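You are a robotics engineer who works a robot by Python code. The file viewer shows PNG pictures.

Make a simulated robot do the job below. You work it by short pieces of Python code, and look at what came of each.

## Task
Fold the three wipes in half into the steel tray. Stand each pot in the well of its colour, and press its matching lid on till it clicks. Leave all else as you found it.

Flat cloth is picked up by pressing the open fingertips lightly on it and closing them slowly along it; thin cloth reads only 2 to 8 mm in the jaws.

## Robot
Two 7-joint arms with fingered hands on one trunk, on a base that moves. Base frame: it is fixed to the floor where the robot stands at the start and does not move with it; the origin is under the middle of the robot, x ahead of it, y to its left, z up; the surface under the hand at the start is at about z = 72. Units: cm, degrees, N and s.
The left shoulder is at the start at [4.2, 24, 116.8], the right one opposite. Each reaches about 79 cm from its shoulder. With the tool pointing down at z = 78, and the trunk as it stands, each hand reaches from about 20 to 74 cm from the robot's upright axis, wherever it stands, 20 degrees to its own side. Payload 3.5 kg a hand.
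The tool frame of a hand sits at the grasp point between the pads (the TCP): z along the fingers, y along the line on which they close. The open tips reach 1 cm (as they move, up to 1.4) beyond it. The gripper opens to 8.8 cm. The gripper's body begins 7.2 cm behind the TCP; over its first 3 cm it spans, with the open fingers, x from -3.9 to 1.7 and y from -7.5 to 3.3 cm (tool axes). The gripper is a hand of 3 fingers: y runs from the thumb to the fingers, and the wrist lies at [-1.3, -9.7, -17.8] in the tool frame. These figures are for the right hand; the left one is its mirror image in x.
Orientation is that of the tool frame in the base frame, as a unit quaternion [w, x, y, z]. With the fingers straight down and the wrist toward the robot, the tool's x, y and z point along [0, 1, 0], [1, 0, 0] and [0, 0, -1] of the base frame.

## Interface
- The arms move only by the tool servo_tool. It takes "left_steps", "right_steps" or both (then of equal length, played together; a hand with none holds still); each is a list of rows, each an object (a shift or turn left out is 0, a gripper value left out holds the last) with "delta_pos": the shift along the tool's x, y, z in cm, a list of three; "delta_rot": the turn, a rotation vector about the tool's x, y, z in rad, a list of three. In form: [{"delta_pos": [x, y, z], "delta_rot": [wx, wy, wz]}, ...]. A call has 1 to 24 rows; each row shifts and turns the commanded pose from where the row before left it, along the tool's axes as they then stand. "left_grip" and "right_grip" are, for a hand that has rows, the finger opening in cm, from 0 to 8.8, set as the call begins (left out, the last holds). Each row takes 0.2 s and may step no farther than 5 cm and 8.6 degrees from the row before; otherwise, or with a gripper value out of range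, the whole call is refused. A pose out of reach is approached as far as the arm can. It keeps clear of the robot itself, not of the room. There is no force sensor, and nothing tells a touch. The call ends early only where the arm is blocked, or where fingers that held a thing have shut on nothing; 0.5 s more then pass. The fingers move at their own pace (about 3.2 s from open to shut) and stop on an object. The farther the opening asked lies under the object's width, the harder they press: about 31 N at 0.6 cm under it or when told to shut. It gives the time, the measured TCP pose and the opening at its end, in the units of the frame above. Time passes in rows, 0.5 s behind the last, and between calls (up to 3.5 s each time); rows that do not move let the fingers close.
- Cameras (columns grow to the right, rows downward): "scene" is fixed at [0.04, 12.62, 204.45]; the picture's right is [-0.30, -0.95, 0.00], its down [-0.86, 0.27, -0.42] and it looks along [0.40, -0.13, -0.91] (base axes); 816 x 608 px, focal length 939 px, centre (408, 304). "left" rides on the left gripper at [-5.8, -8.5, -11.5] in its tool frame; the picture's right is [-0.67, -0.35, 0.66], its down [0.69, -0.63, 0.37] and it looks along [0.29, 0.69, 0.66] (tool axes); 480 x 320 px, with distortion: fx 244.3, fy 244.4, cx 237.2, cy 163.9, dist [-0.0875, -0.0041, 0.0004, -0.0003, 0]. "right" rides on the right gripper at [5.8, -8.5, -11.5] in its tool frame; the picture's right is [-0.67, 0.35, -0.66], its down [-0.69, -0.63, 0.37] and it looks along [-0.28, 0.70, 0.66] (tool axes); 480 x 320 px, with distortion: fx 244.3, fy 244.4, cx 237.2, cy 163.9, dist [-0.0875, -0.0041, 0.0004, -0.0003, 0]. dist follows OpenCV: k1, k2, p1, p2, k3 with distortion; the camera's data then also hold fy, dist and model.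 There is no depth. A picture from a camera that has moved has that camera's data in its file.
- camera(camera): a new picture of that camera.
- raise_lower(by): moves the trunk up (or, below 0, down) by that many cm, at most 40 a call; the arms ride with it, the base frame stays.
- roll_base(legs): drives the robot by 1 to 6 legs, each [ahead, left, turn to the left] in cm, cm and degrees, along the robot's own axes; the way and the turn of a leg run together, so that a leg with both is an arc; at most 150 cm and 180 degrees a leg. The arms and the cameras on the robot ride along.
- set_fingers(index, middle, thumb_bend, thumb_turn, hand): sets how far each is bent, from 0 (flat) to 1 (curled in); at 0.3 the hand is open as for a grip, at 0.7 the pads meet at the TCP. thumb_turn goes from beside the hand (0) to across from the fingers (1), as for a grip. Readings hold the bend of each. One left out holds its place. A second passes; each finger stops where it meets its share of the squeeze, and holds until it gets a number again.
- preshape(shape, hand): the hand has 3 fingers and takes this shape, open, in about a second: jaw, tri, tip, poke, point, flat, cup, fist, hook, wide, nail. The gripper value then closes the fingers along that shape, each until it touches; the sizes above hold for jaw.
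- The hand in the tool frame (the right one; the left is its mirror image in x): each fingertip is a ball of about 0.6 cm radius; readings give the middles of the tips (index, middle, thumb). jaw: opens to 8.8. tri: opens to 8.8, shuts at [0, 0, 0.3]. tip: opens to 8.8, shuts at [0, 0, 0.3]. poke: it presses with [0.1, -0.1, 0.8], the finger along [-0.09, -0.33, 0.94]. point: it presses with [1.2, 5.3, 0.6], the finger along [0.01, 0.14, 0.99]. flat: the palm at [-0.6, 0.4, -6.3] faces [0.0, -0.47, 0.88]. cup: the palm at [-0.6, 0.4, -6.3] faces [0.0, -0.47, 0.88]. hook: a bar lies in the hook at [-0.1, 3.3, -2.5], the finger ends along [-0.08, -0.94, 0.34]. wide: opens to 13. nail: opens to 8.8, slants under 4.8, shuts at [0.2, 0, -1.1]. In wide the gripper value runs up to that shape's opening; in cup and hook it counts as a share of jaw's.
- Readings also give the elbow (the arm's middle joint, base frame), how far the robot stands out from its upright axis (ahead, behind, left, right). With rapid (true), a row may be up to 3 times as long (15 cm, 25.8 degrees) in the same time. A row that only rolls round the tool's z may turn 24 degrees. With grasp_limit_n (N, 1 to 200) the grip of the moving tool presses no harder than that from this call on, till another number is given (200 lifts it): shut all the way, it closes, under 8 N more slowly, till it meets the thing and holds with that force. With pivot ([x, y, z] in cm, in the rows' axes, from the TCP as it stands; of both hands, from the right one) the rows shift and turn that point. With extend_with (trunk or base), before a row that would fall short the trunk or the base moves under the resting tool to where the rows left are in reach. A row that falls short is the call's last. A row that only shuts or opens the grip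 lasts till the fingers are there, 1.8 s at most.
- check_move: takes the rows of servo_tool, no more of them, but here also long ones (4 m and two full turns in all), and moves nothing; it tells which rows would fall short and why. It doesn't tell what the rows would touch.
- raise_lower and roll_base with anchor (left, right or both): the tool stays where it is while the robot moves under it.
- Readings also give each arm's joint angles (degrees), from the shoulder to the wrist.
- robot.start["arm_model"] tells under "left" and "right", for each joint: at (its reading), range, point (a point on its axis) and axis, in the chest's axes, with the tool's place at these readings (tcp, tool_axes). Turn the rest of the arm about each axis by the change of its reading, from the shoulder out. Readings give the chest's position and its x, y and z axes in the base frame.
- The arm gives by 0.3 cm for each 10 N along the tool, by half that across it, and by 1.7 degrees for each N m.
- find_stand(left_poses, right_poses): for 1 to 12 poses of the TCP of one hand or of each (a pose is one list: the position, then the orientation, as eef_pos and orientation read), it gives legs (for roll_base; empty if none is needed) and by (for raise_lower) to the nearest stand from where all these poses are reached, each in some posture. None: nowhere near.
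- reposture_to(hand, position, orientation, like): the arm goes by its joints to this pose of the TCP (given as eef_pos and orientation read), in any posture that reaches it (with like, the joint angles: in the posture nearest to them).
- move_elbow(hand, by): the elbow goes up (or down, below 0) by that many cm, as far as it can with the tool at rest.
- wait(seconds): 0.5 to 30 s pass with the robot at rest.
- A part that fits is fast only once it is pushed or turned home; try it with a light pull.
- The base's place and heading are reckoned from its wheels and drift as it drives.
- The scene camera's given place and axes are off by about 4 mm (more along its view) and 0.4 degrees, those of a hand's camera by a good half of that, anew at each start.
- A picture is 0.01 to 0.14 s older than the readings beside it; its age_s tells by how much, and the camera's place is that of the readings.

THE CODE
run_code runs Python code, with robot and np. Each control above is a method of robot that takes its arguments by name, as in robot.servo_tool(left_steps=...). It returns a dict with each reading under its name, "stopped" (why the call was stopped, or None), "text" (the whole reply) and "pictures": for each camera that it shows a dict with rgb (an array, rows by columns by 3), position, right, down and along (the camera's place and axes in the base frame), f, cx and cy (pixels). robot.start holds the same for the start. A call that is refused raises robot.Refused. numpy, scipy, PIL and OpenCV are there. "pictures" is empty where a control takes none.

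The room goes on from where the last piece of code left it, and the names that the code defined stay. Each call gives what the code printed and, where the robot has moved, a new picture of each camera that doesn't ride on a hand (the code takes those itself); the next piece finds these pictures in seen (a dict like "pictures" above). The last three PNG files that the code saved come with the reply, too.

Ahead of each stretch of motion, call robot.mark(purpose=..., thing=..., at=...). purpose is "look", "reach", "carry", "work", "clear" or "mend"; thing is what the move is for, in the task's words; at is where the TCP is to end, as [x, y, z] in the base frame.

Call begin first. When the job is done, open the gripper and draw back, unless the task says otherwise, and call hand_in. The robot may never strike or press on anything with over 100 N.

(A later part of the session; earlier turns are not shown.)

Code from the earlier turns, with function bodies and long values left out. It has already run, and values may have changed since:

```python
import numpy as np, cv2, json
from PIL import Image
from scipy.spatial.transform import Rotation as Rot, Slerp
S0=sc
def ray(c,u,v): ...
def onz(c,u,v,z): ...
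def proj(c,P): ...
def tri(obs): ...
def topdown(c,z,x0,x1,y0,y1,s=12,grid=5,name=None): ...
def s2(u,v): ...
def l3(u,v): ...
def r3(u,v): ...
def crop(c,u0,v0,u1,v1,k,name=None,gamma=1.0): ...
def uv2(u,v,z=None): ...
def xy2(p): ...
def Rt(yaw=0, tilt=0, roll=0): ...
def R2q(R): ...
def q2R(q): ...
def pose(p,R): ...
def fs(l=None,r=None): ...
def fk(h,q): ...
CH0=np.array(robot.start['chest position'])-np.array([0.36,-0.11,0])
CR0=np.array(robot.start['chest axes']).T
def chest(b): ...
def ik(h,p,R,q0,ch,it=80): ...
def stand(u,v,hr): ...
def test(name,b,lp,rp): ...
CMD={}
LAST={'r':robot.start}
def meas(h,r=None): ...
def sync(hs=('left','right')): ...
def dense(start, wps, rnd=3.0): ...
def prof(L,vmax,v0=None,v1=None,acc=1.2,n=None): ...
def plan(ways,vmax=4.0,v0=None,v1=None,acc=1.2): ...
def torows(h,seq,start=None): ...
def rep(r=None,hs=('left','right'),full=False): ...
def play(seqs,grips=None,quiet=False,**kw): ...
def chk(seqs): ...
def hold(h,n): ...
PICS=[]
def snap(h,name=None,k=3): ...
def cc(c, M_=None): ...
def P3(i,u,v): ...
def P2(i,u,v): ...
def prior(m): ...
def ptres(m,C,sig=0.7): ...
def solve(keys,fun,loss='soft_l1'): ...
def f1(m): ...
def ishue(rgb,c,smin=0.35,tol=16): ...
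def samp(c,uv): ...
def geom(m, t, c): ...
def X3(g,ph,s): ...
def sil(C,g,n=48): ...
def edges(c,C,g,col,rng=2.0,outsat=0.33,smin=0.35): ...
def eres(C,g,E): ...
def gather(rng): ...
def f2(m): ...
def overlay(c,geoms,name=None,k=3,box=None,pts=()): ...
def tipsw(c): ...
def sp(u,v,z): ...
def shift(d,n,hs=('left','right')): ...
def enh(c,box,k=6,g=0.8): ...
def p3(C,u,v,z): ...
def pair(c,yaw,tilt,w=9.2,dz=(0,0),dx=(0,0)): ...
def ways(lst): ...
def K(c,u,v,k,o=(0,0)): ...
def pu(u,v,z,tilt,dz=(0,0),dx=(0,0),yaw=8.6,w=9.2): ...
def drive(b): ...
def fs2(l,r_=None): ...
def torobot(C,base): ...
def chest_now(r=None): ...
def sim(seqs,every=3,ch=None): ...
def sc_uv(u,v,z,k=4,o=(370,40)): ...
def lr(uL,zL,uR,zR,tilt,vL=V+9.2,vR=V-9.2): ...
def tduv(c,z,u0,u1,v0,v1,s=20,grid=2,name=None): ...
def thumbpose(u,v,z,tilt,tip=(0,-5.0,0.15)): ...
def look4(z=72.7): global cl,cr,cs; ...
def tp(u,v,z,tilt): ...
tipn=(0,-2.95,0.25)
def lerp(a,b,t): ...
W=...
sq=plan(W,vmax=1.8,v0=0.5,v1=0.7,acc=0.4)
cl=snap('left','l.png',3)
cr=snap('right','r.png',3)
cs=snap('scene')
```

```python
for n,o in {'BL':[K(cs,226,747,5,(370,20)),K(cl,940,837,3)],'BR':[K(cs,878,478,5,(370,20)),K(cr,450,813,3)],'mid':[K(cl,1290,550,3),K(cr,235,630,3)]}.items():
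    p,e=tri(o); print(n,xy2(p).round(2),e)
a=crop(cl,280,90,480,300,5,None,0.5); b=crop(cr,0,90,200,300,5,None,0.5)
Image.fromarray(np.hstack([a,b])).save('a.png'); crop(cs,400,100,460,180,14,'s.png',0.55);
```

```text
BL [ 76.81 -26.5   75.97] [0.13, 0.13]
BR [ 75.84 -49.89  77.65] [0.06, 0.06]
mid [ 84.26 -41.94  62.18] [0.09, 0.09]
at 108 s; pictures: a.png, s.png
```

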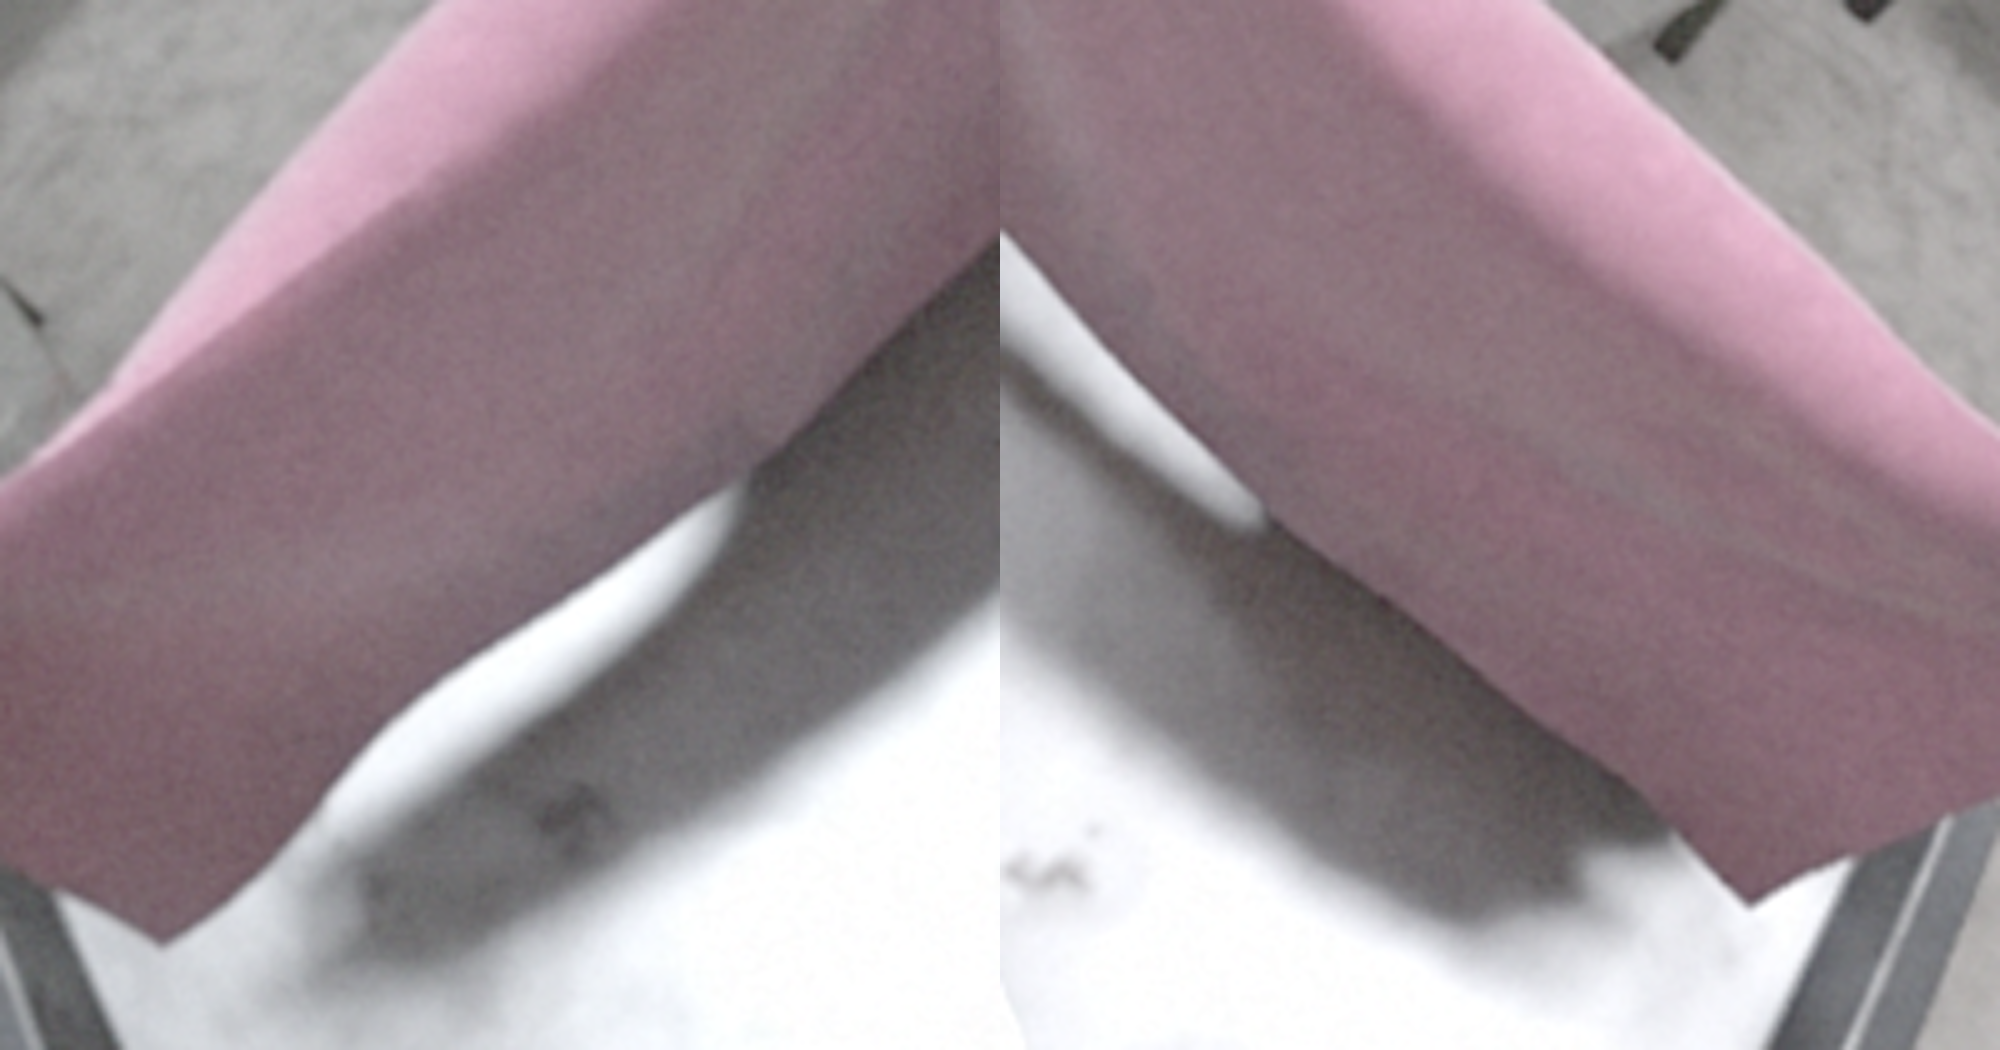

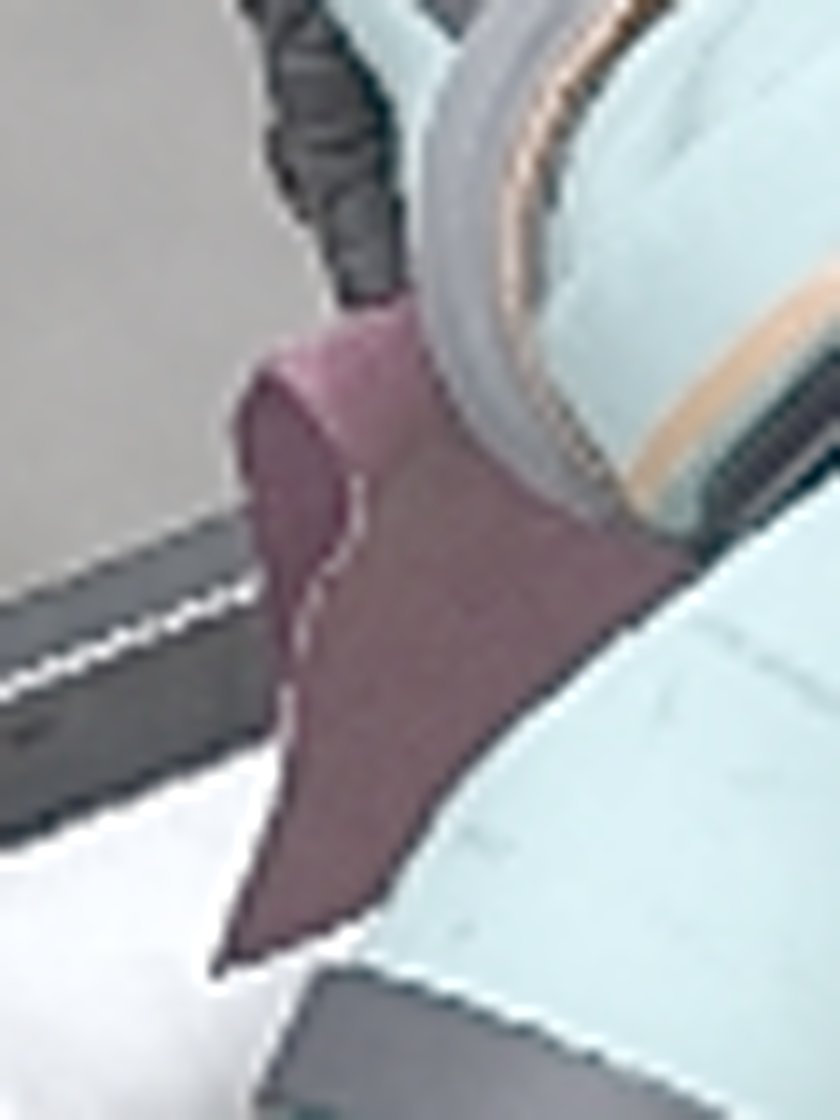

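```python
robot.mark(purpose='work',thing='pink wipe',at=[float(a) for a in uv2(69.4,-29.2,75.3)])
W={'left':[tp(79.3,-29.2,85.6,14)+(1.0,),tp(79.0,-29.2,83.6,16)+(1.0,),tp(69.2,-29.2,75.3,20)],
   'right':[tp(79.8,-48.8,84.0,14)+(1.0,),tp(79.5,-48.8,82.0,16)+(1.0,),tp(70.9,-48.8,75.3,20)]}
sq=plan(W,vmax=1.4,v0=0.8,v1=0.5,acc=0.4); print(len(sq['left'])); sim(sq,0)
r=play(sq,quiet=True); rep(); look4(72.6)
```

```text
15
left max err 0.01 lowest elbow(uv) [39.9 -3.5 83.2] q end [ 57.  25. -40.  93.  22. -93.  91.]
right max err 0.01 lowest elbow(uv) [ 30.8 -63.1  82.7] q end [ 55.  23. -27.  84.  26. -68.  55.]
L pos [ 72.7  -18.45  75.27] err [-0.09  0.07 -0.03] rot [ 0.3  0.3 -0.1] gap 0.0 elb [39.8, 2.7, 83.5]
R pos [ 77.29 -37.58  75.26] err [-0.11  0.07 -0.04] rot [ 0.1  0.3 -0.2] gap 0.0 elb [39.6, -57.9, 82.9]
  t 111.7 stopped None base [6.76, -27.95, 0.4] chest [13.08, -27.89, 104.12]
[array([ 69.38, -29.7 ,  75.18]), array([ 69.27, -28.21,  75.02]), array([ 68.43, -29.13,  74.78])]
[array([ 71.41, -48.28,  75.02]), array([ 71.26, -49.65,  74.98]), array([ 70.32, -48.67,  74.59])]
at 112 s; pictures: scene, l.png, r.png, a.png
```

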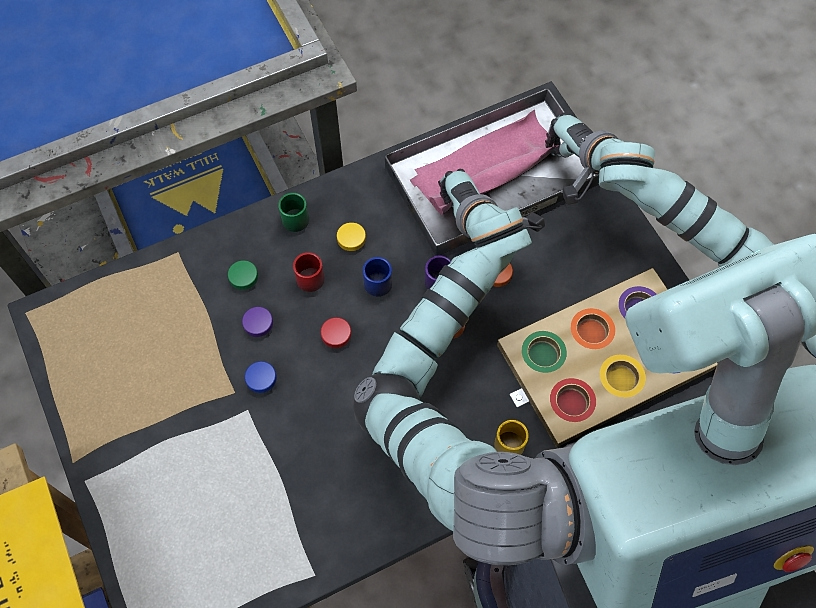

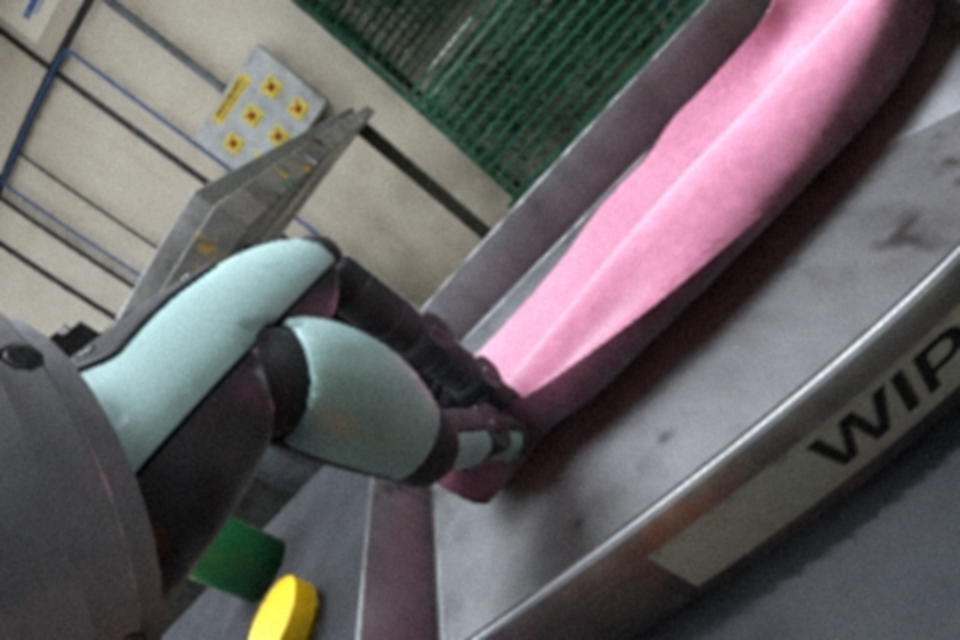

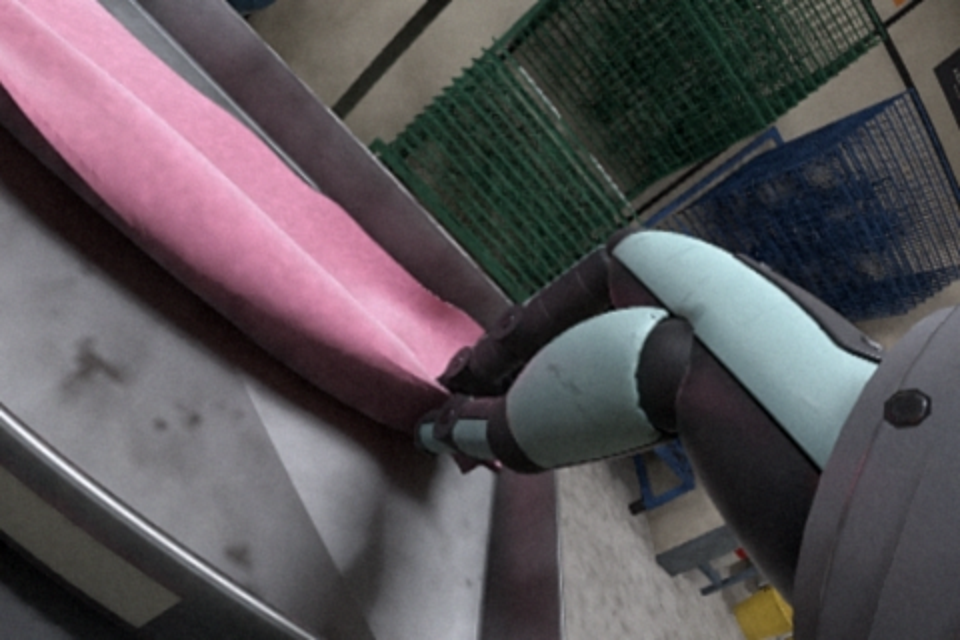

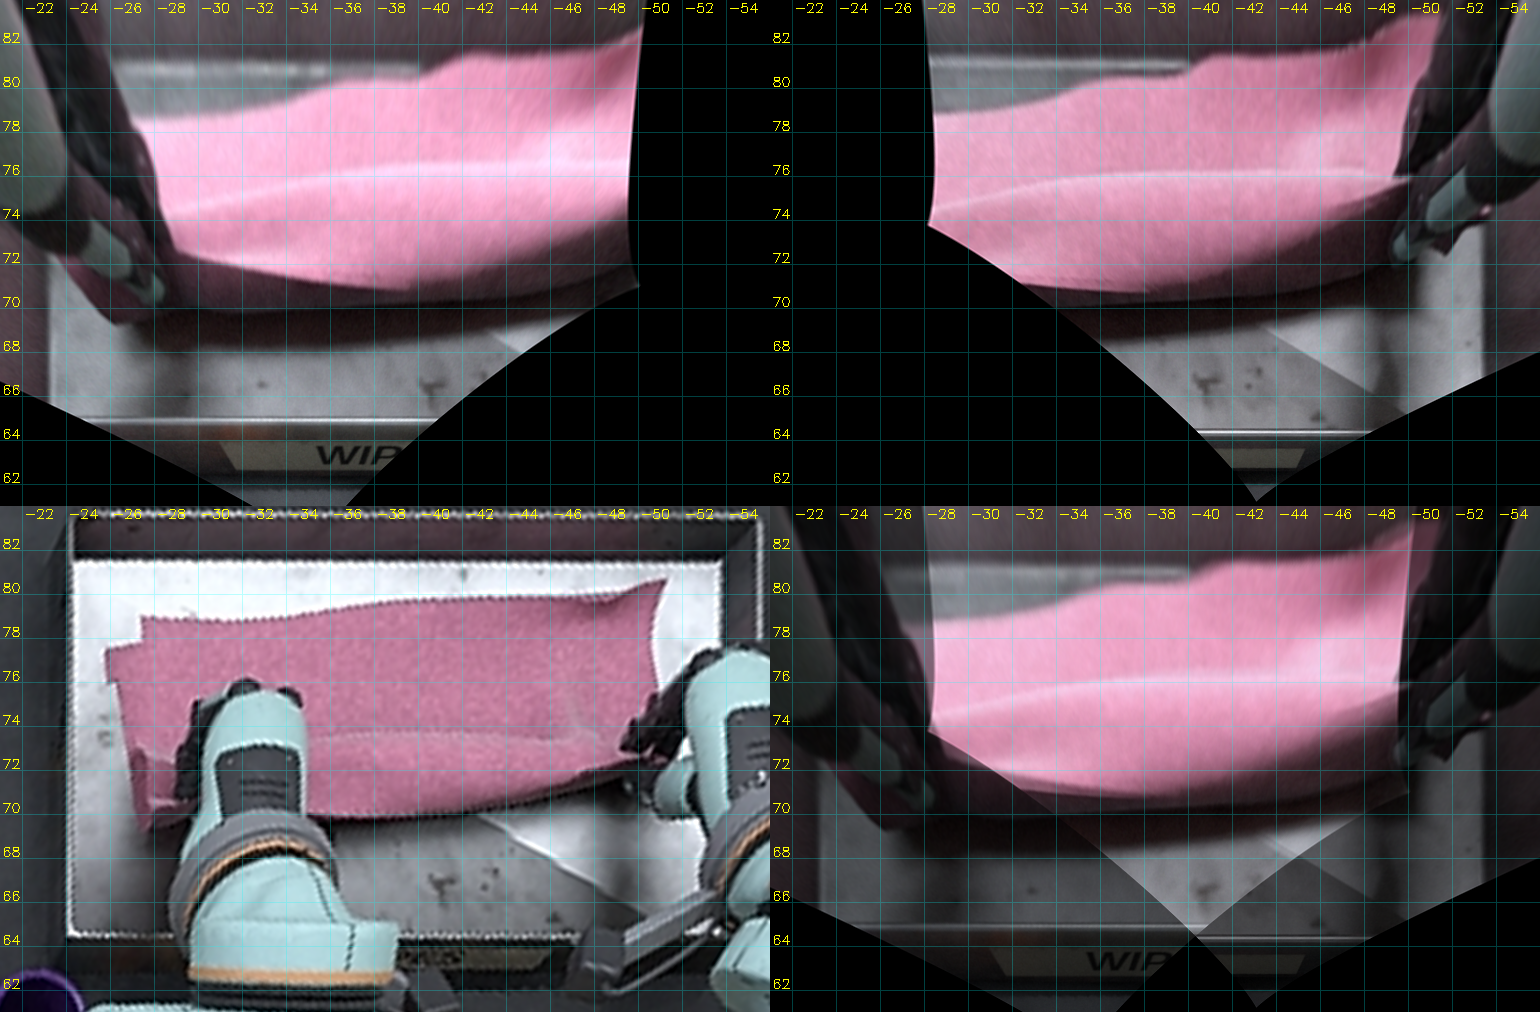

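```python
robot.mark(purpose='clear',thing='pink wipe',at=[float(a) for a in uv2(63,-29.2,84)])
sq0={'left':[tp(69.2-0.12*i,-29.2,75.3+0.08*i,20) for i in range(1,5)],'right':[tp(70.9-0.3*i,-48.8,75.3,20) for i in range(1,5)]}
save=dict(CMD)
for h in sq0: CMD[h]=sq0[h][-1]
sq=plan({'left':[tp(66.3,-29.2,78.0,18),tp(63,-29.2,85,10)],'right':[tp(66.6,-48.8,77.8,18),tp(63,-48.8,85,10)]},vmax=2.2,v0=0.6,v1=1.0,acc=0.4)
CMD.update(save); sq={h:sq0[h]+sq[h] for h in sq}; print(len(sq['left'])); sim(sq,0)
r=play(sq,{'left':3.2,'right':3.2},quiet=True); rep(); look4(72.6)
```

```text
13
left max err 0.01 lowest elbow(uv) [39.3 -4.  82.7] q end [  58.   15.  -23.  108.   46. -132.   92.]
right max err 0.01 lowest elbow(uv) [ 29.3 -64.2  81.9] q end [  57.   23.  -17.  106.   52. -112.   65.]
L pos [ 66.61 -19.36  84.93] err [-0.05  0.09 -0.07] rot [ 0.2  0.  -0.2] gap 3.13 elb [40.0, -2.6, 82.6]
R pos [ 69.48 -38.84  84.97] err [-0.11 -0.01 -0.03] rot [-0.1 -0.3  0.1] gap 3.35 elb [40.3, -57.9, 83.6]
  t 114.9 stopped None base [6.76, -27.95, 0.4] chest [13.08, -27.91, 104.12]
[array([ 65.13, -29.55,  85.02]), array([ 65.25, -28.19,  85.02]), array([ 60.79, -29.14,  84.28])]
[array([ 65.12, -48.24,  85.06]), array([ 65.09, -49.67,  85.03]), array([ 60.66, -48.84,  84.42])]
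at 115 s; pictures: scene, l.png, r.png, a.png
```

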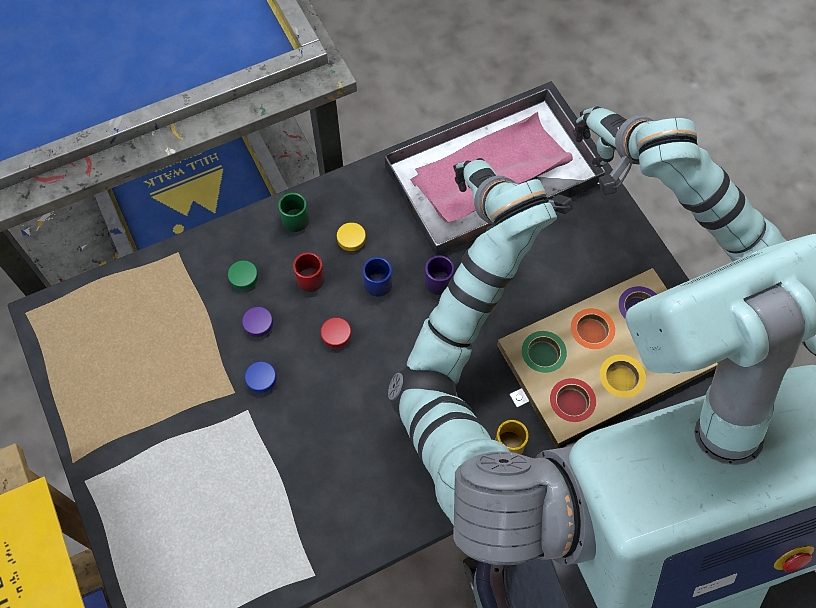

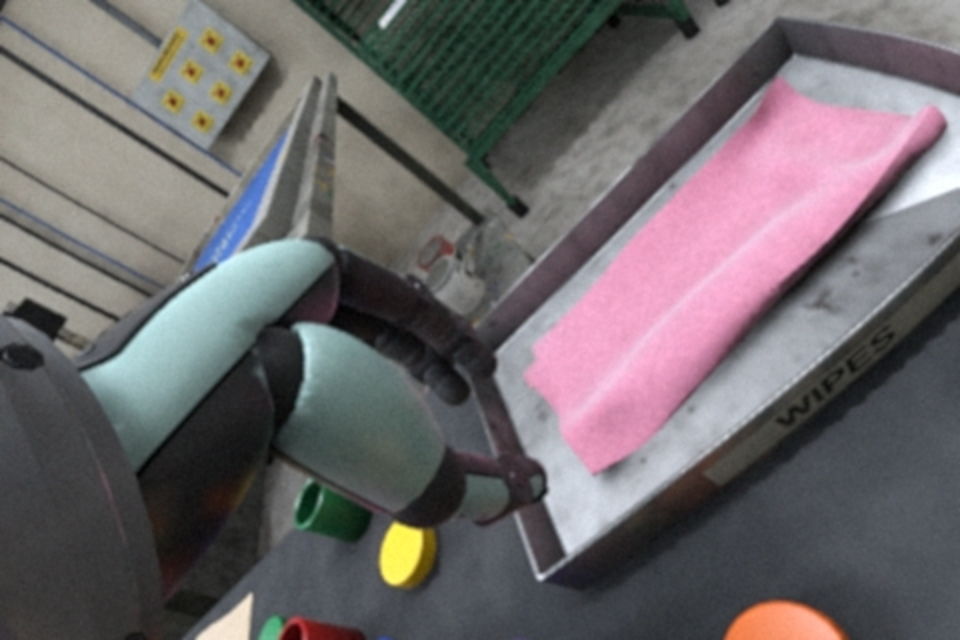

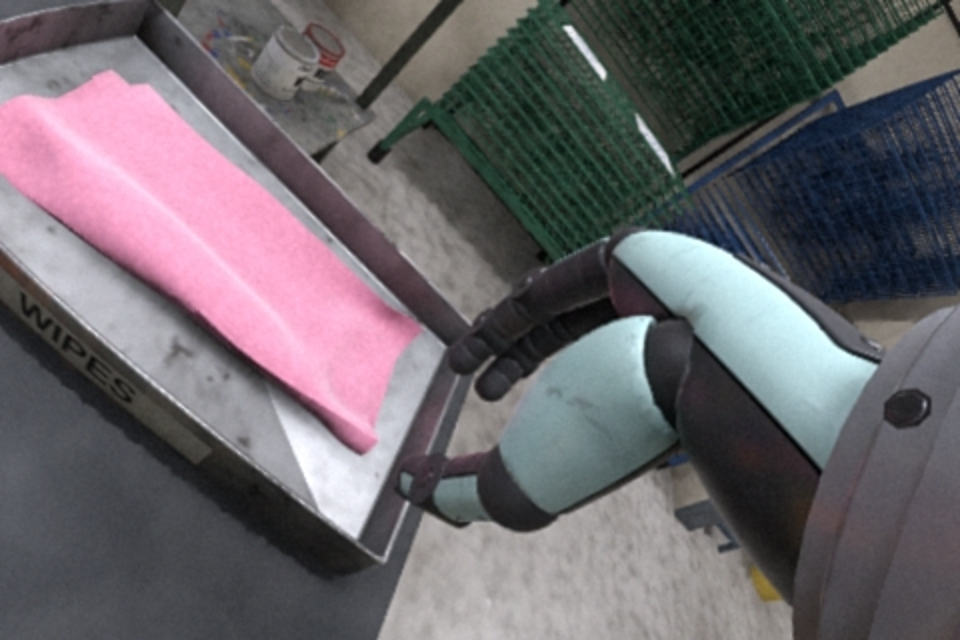

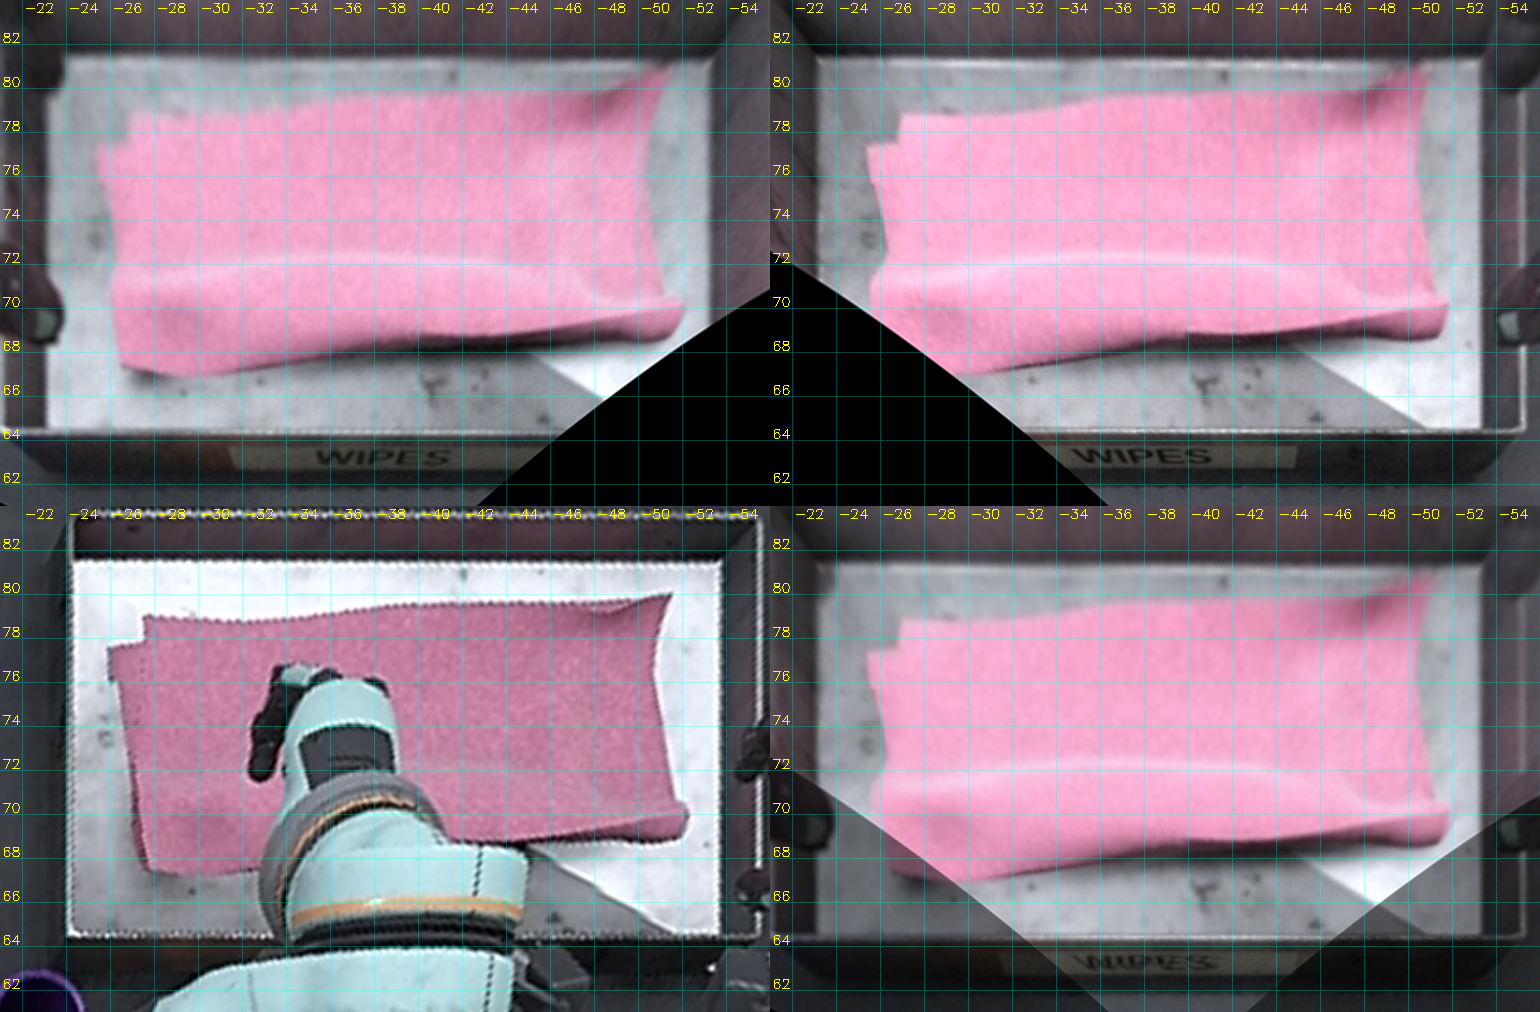

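```python
def avg(h,n=6):
    cs_=[robot.camera(camera=h)['pictures'][h] for _ in range(n)]
    c=dict(cs_[0]); c['rgb']=np.mean([x['rgb'].astype(float) for x in cs_],0).round().astype(np.uint8); c['cam']=h; c['base']=list(LAST['r']['robot x, y, heading'])
    if h!='scene': c['tool']=meas(h); c['tips']=np.array(LAST['r'][h+'_fingertips'])
    PICS.append(c); c['id']=len(PICS)-1; return c
cl=avg('left'); cr=avg('right'); cs=avg('scene')
def stretch(im,lo=2,hi=98):
    g=im[...,1].astype(float); m=(im[...,0].astype(int)-im[...,1]>30)
    a,b=np.percentile(g[m],[lo,hi]); return np.repeat((np.clip((g-a)/(b-a),0,1)*255).astype(np.uint8)[...,None],3,2)
ims=[stretch(tduv(c,72.7,64,83,-54,-23,s=28,grid=0)) for c in (cl,cr,cs)]; ims.append(tduv(cs,72.7,64,83,-54,-23,s=28))
Image.fromarray(np.vstack([np.hstack(ims[:2]),np.hstack(ims[2:])])).save('a.png')
Image.fromarray(np.hstack([crop(cl,245,150,345,250,8),crop(cr,0,20,100,120,8)])).save('b.png')
```

```text
at 115 s; pictures: a.png, b.png
```

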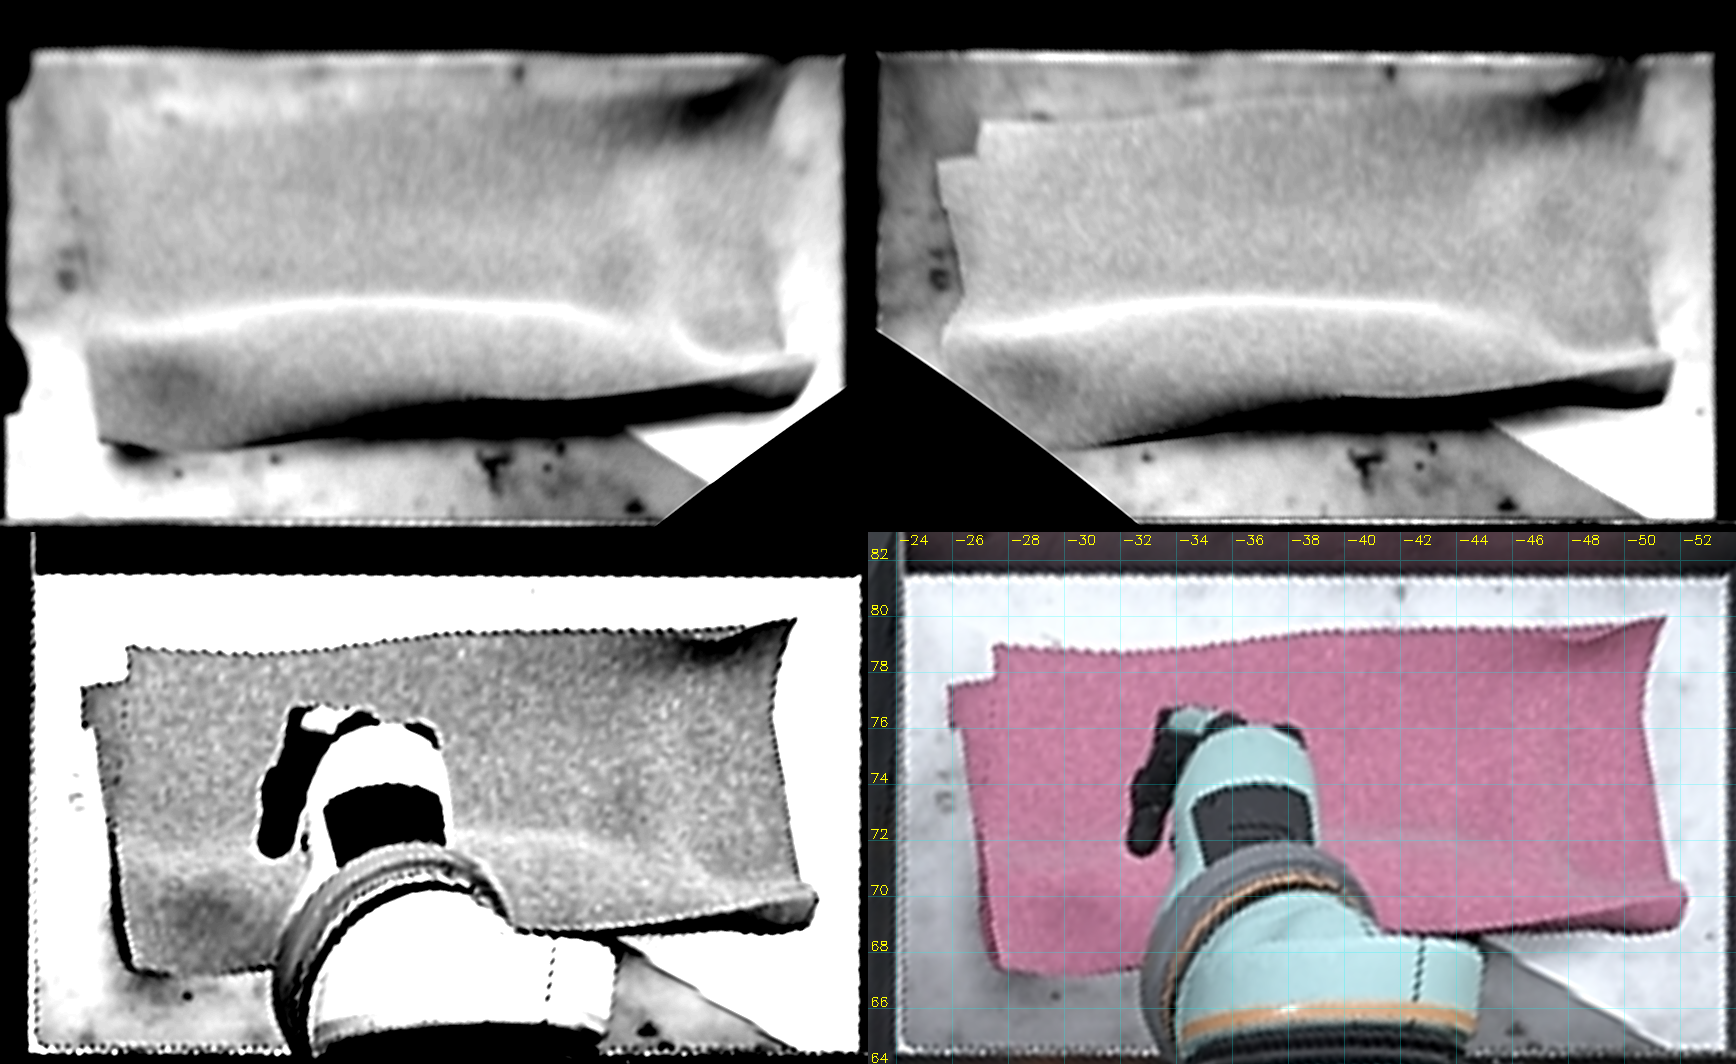

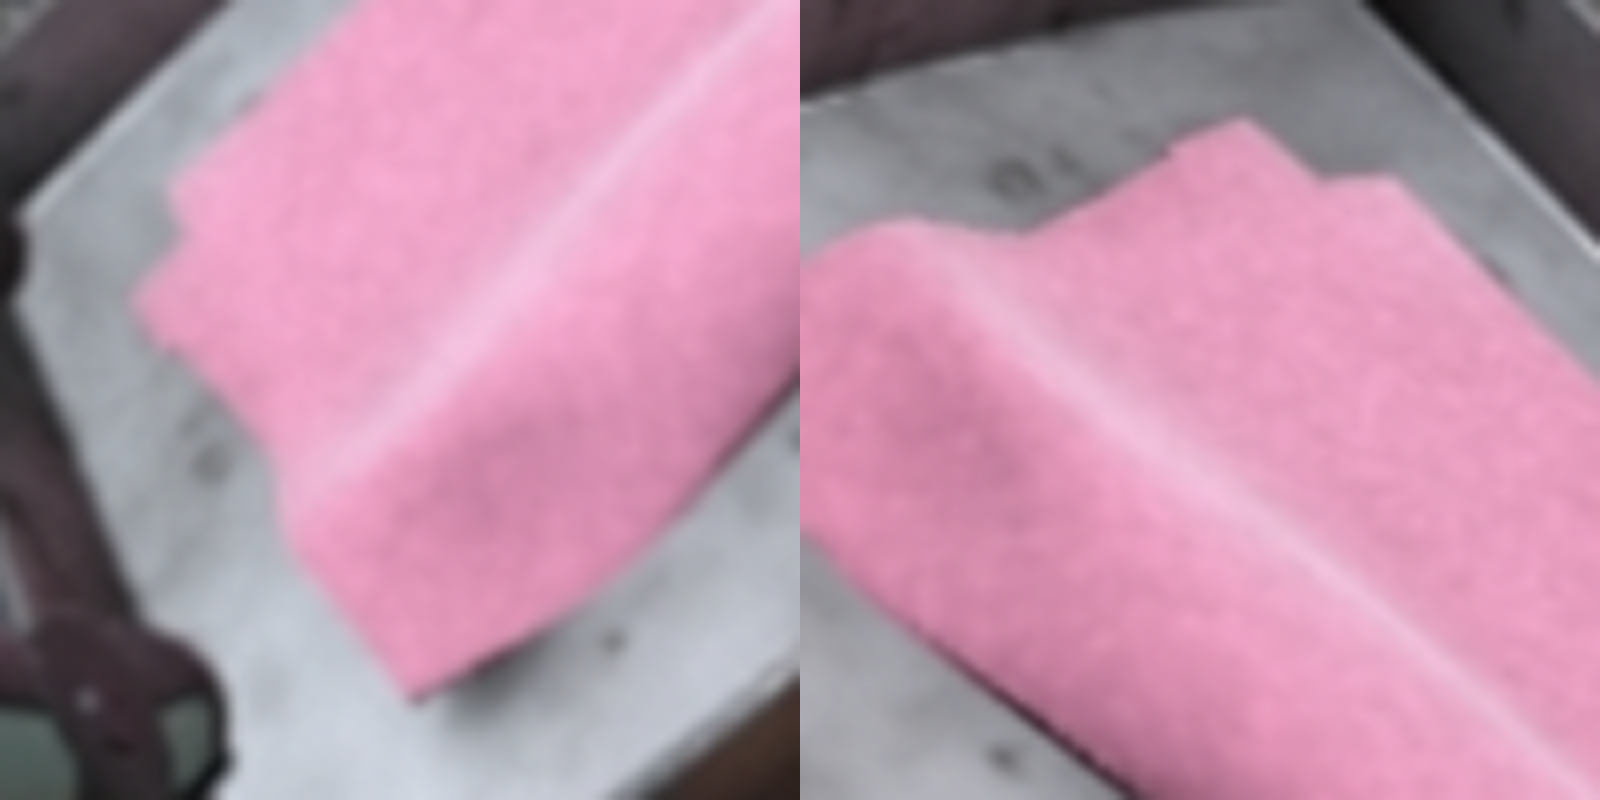

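```python
ids=[c['id'] for c in PICS if c['cam']=='left' and abs(c['tool'][0][2]-103.14)<0.05 and abs(c['tool'][0][0]-55.96)<0.1]; print(ids)
print('post',tri([K(S0,35,887,2),K(PICS[ids[-1]],360,830,3)]))
print('post',tri([K(S0,35,887,2),K(PICS[1],340,780,3)]))
cp,cR=chest_now(); bx,by,bh=LAST['r']['robot x, y, heading']; Rz=Rot.from_euler('z',-bh,degrees=True).as_matrix()
CH12=(Rz@(cp-[bx,by,0]),Rz@cR); CH00=(CH0+[0.8,0,0],CR0)
def chest_at(b,CH):
    Rz=Rot.from_euler('z',b[2],degrees=True).as_matrix(); return np.array([b[0],b[1],0])+Rz@CH[0],Rz@CH[1]
def rel(b_from,b_to,p,R):
    # the pose that, held while driving from b_to... maps a pose at stand b_from to the same body-relative pose at stand b_to
    Rz=Rot.from_euler('z',b_to[2]-b_from[2],degrees=True).as_matrix()
    return np.array([b_to[0],b_to[1],0])+Rz@(np.array(p)-[b_from[0],b_from[1],0]),Rz@R
TAN=stand(2.3,15,6)
for nm,b,c,zs in (('tan',TAN,uv2(69.04,26.15),(90,80,73)),('white',stand(-7,20,3),uv2(39.5,26.2),(90,80,73))):
    lst=[pair(np.r_[c,z],7.3,0.8,9.6) for z in zs]; print(nm)
    sim({'left':[a[0] for a in lst],'right':[a[1] for a in lst]},1,chest_at(b,CH12))
print(fs2([pair(np.r_[uv2(66,36),73],7.3,0)[0]],[pair(np.r_[uv2(66,36),73],7.3,0)[1]]))
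print(fs2([pair(np.r_[uv2(55,46),73],7.3,0)[0]],[pair(np.r_[uv2(55,46),73],7.3,0)[1]]))
```

```text
[34, 37]
post (array([56.08672687, 43.71351027, 96.31867377]), [10.88, 10.88])
post (array([51.27235147, 52.71691419, 78.56406953]), [1.31, 1.31])
tan
left max err 0.00 lowest elbow(uv) [33.5 48.  84.3] q end [ 59.  23. -21.  77.  46. -87.  50.]
  0 e0.0 q[73, 25, -13, 84, 64, -117, 61] elb[38.0, 47.0, 91.0]
  1 e0.0 q[63, 24, -18, 82, 53, -100, 55] elb[35.0, 48.0, 86.0]
  2 e0.0 q[59, 23, -21, 77, 46, -87, 50] elb[33.0, 48.0, 84.0]
right max err 0.00 lowest elbow(uv) [39.9 -5.2 84.5] q end [  63.   14.  -31.   76.   37. -100.   80.]
  0 e0.0 q[76, 9, -15, 83, 52, -132, 86] elb[43.0, -1.0, 90.0]
  1 e0.0 q[67, 13, -24, 81, 44, -113, 82] elb[41.0, -4.0, 86.0]
  2 e0.0 q[63, 14, -31, 76, 37, -100, 80] elb[40.0, -5.0, 84.0]
white
left max err 2.51 lowest elbow(uv) [ 8.6 46.5 73.5] q end [  23.    7.  -15.  128.   36. -119.   58.]
  0 e2.5 q[49, -23, 5, 137, 42, -164, 56] elb[18.0, 31.0, 81.0]
  1 e0.0 q[32, -7, -6, 134, 43, -143, 58] elb[12.0, 39.0, 75.0]
  2 e0.0 q[23, 7, -15, 128, 36, -119, 58] elb[9.0, 46.0, 74.0]
right max err 2.54 lowest elbow(uv) [14.4 -2.8 74.3] q end [  30.    6.  -33.  123.   32. -130.   87.]
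  0 e2.5 q[46, -23, -15, 131, 33, -164, 78] elb[17.0, 12.0, 80.0]
  1 e0.0 q[34, -8, -24, 128, 35, -149, 83] elb[15.0, 4.0, 75.0]
  2 e0.0 q[30, 6, -33, 123, 32, -130, 87] elb[14.0, -3.0, 74.0]
[[-7.5, 45.0, 0.0], [0.0, 0.0, 15.0]] by -10.0 -> uv [ 1.5 17. ] rel 6.8
[[-15.0, 45.0, 0.0], [0.0, 0.0, 15.0]] by -10.0 -> uv [-5.9 18. ] rel 6.8
at 115 s; pictures: scene
```

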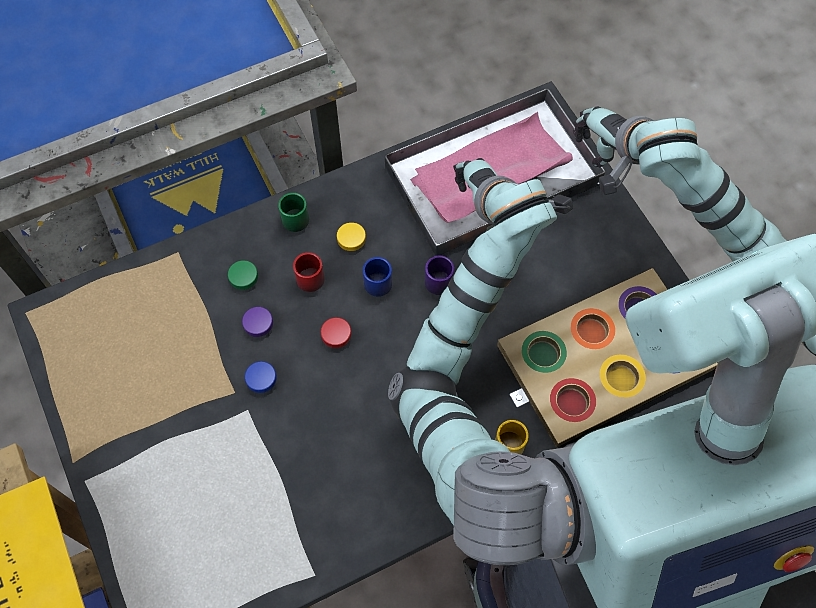

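```python
for c in PICS:
    if c['cam']=='left': print(c['id'],c['tool'][0].round(0),end=' | ')
ids=[1,31,37,40]
A=np.hstack([crop(PICS[i],60,230,200,320,4,None,0.7) for i in ids[:3]])
B=crop(S0,0,420,140,608,6,None,0.7)
Image.fromarray(A).save('a.png'); Image.fromarray(B).save('b.png')
```

```text
1 [34. 22. 85.] | 3 [38. 14. 78.] | 6 [38. 13. 73.] | 8 [38. 13. 73.] | 11 [38. 13. 73.] | 14 [38. 13. 73.] | 17 [32. 13. 75.] | 20 [32. 13. 73.] | 23 [32. 13. 73.] | 25 [32. 13. 73.] | 27 [32. 13. 73.] | 28 [32. 13. 73.] | 29 [32. 12. 73.] | 30 [33. 12. 73.] | 31 [35. 12. 83.] | 34 [ 56.   3. 103.] | 37 [ 56.   3. 103.] | 40 [ 62.  -6. 103.] | 43 [ 63. -24. 103.] | 46 [ 82. -18.  95.] | 49 [ 70. -20.  82.] | 52 [ 75. -19.  75.] | 55 [ 76. -19.  75.] | 58 [ 78. -19.  76.] | 60 [ 83. -18.  76.] | 63 [ 79. -19.  76.] | 66 [ 82. -18.  76.] | 69 [ 86. -18.  76.] | 72 [ 74. -19.  77.] | 75 [ 77. -18.  74.] | 78 [ 76. -19.  74.] | 81 [ 81. -17.  87.] | 84 [ 73. -18.  75.] | 87 [ 67. -19.  85.] | 90 [ 67. -19.  85.] |
at 115 s; pictures: a.png, b.png
```

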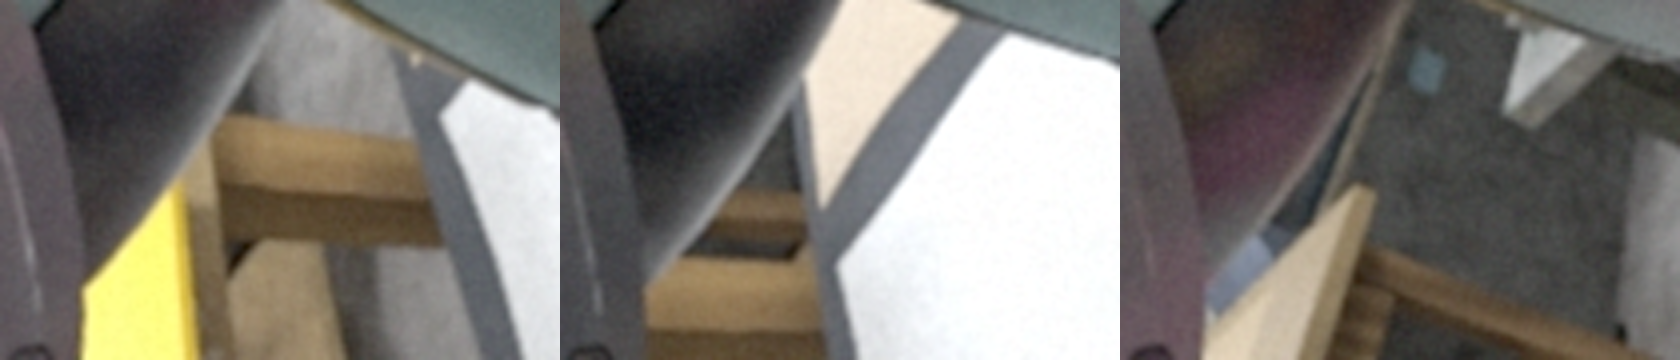

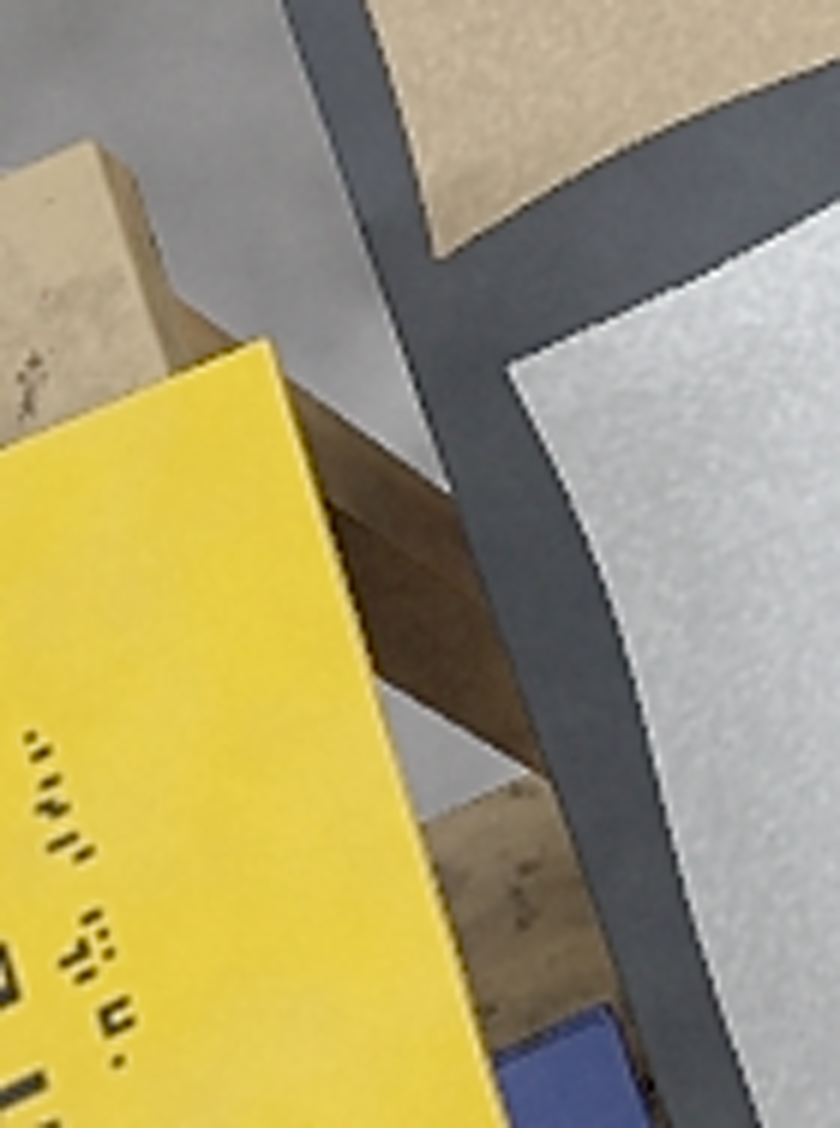

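```python
def plane(c,a,b):
    o,d1=ray(cc(c),*a); _,d2=ray(cc(c),*b); n=np.cross(d1,d2); return o,n/np.linalg.norm(n)
o,n=plane(PICS[1],(102.2,279),(105.8,319))
for uv in ((44.5,476.5),(62,535),(84,607)):
    o2,d=ray(cc(S0),*uv); p=o2+d*((o-o2)@n)/(d@n); print('yellow',xy2(p).round(1))
o,n=plane(PICS[1],(106.5,272),(109.3,319))
for uv in ((15,443.5),(28,481.5)):
    o2,d=ray(cc(S0),*uv); p=o2+d*((o-o2)@n)/(d@n); print('bench',xy2(p).round(1))
Image.fromarray(crop(PICS[1],70,240,150,320,12,None,0.8)).save('a.png')
```

```text
yellow [51.8 40.8 82.7]
yellow [43.4 41.  82.6]
yellow [33.6 41.3 82.5]
bench [59.  43.6 80.3]
bench [53.  43.4 80.6]
at 115 s; pictures: a.png
```

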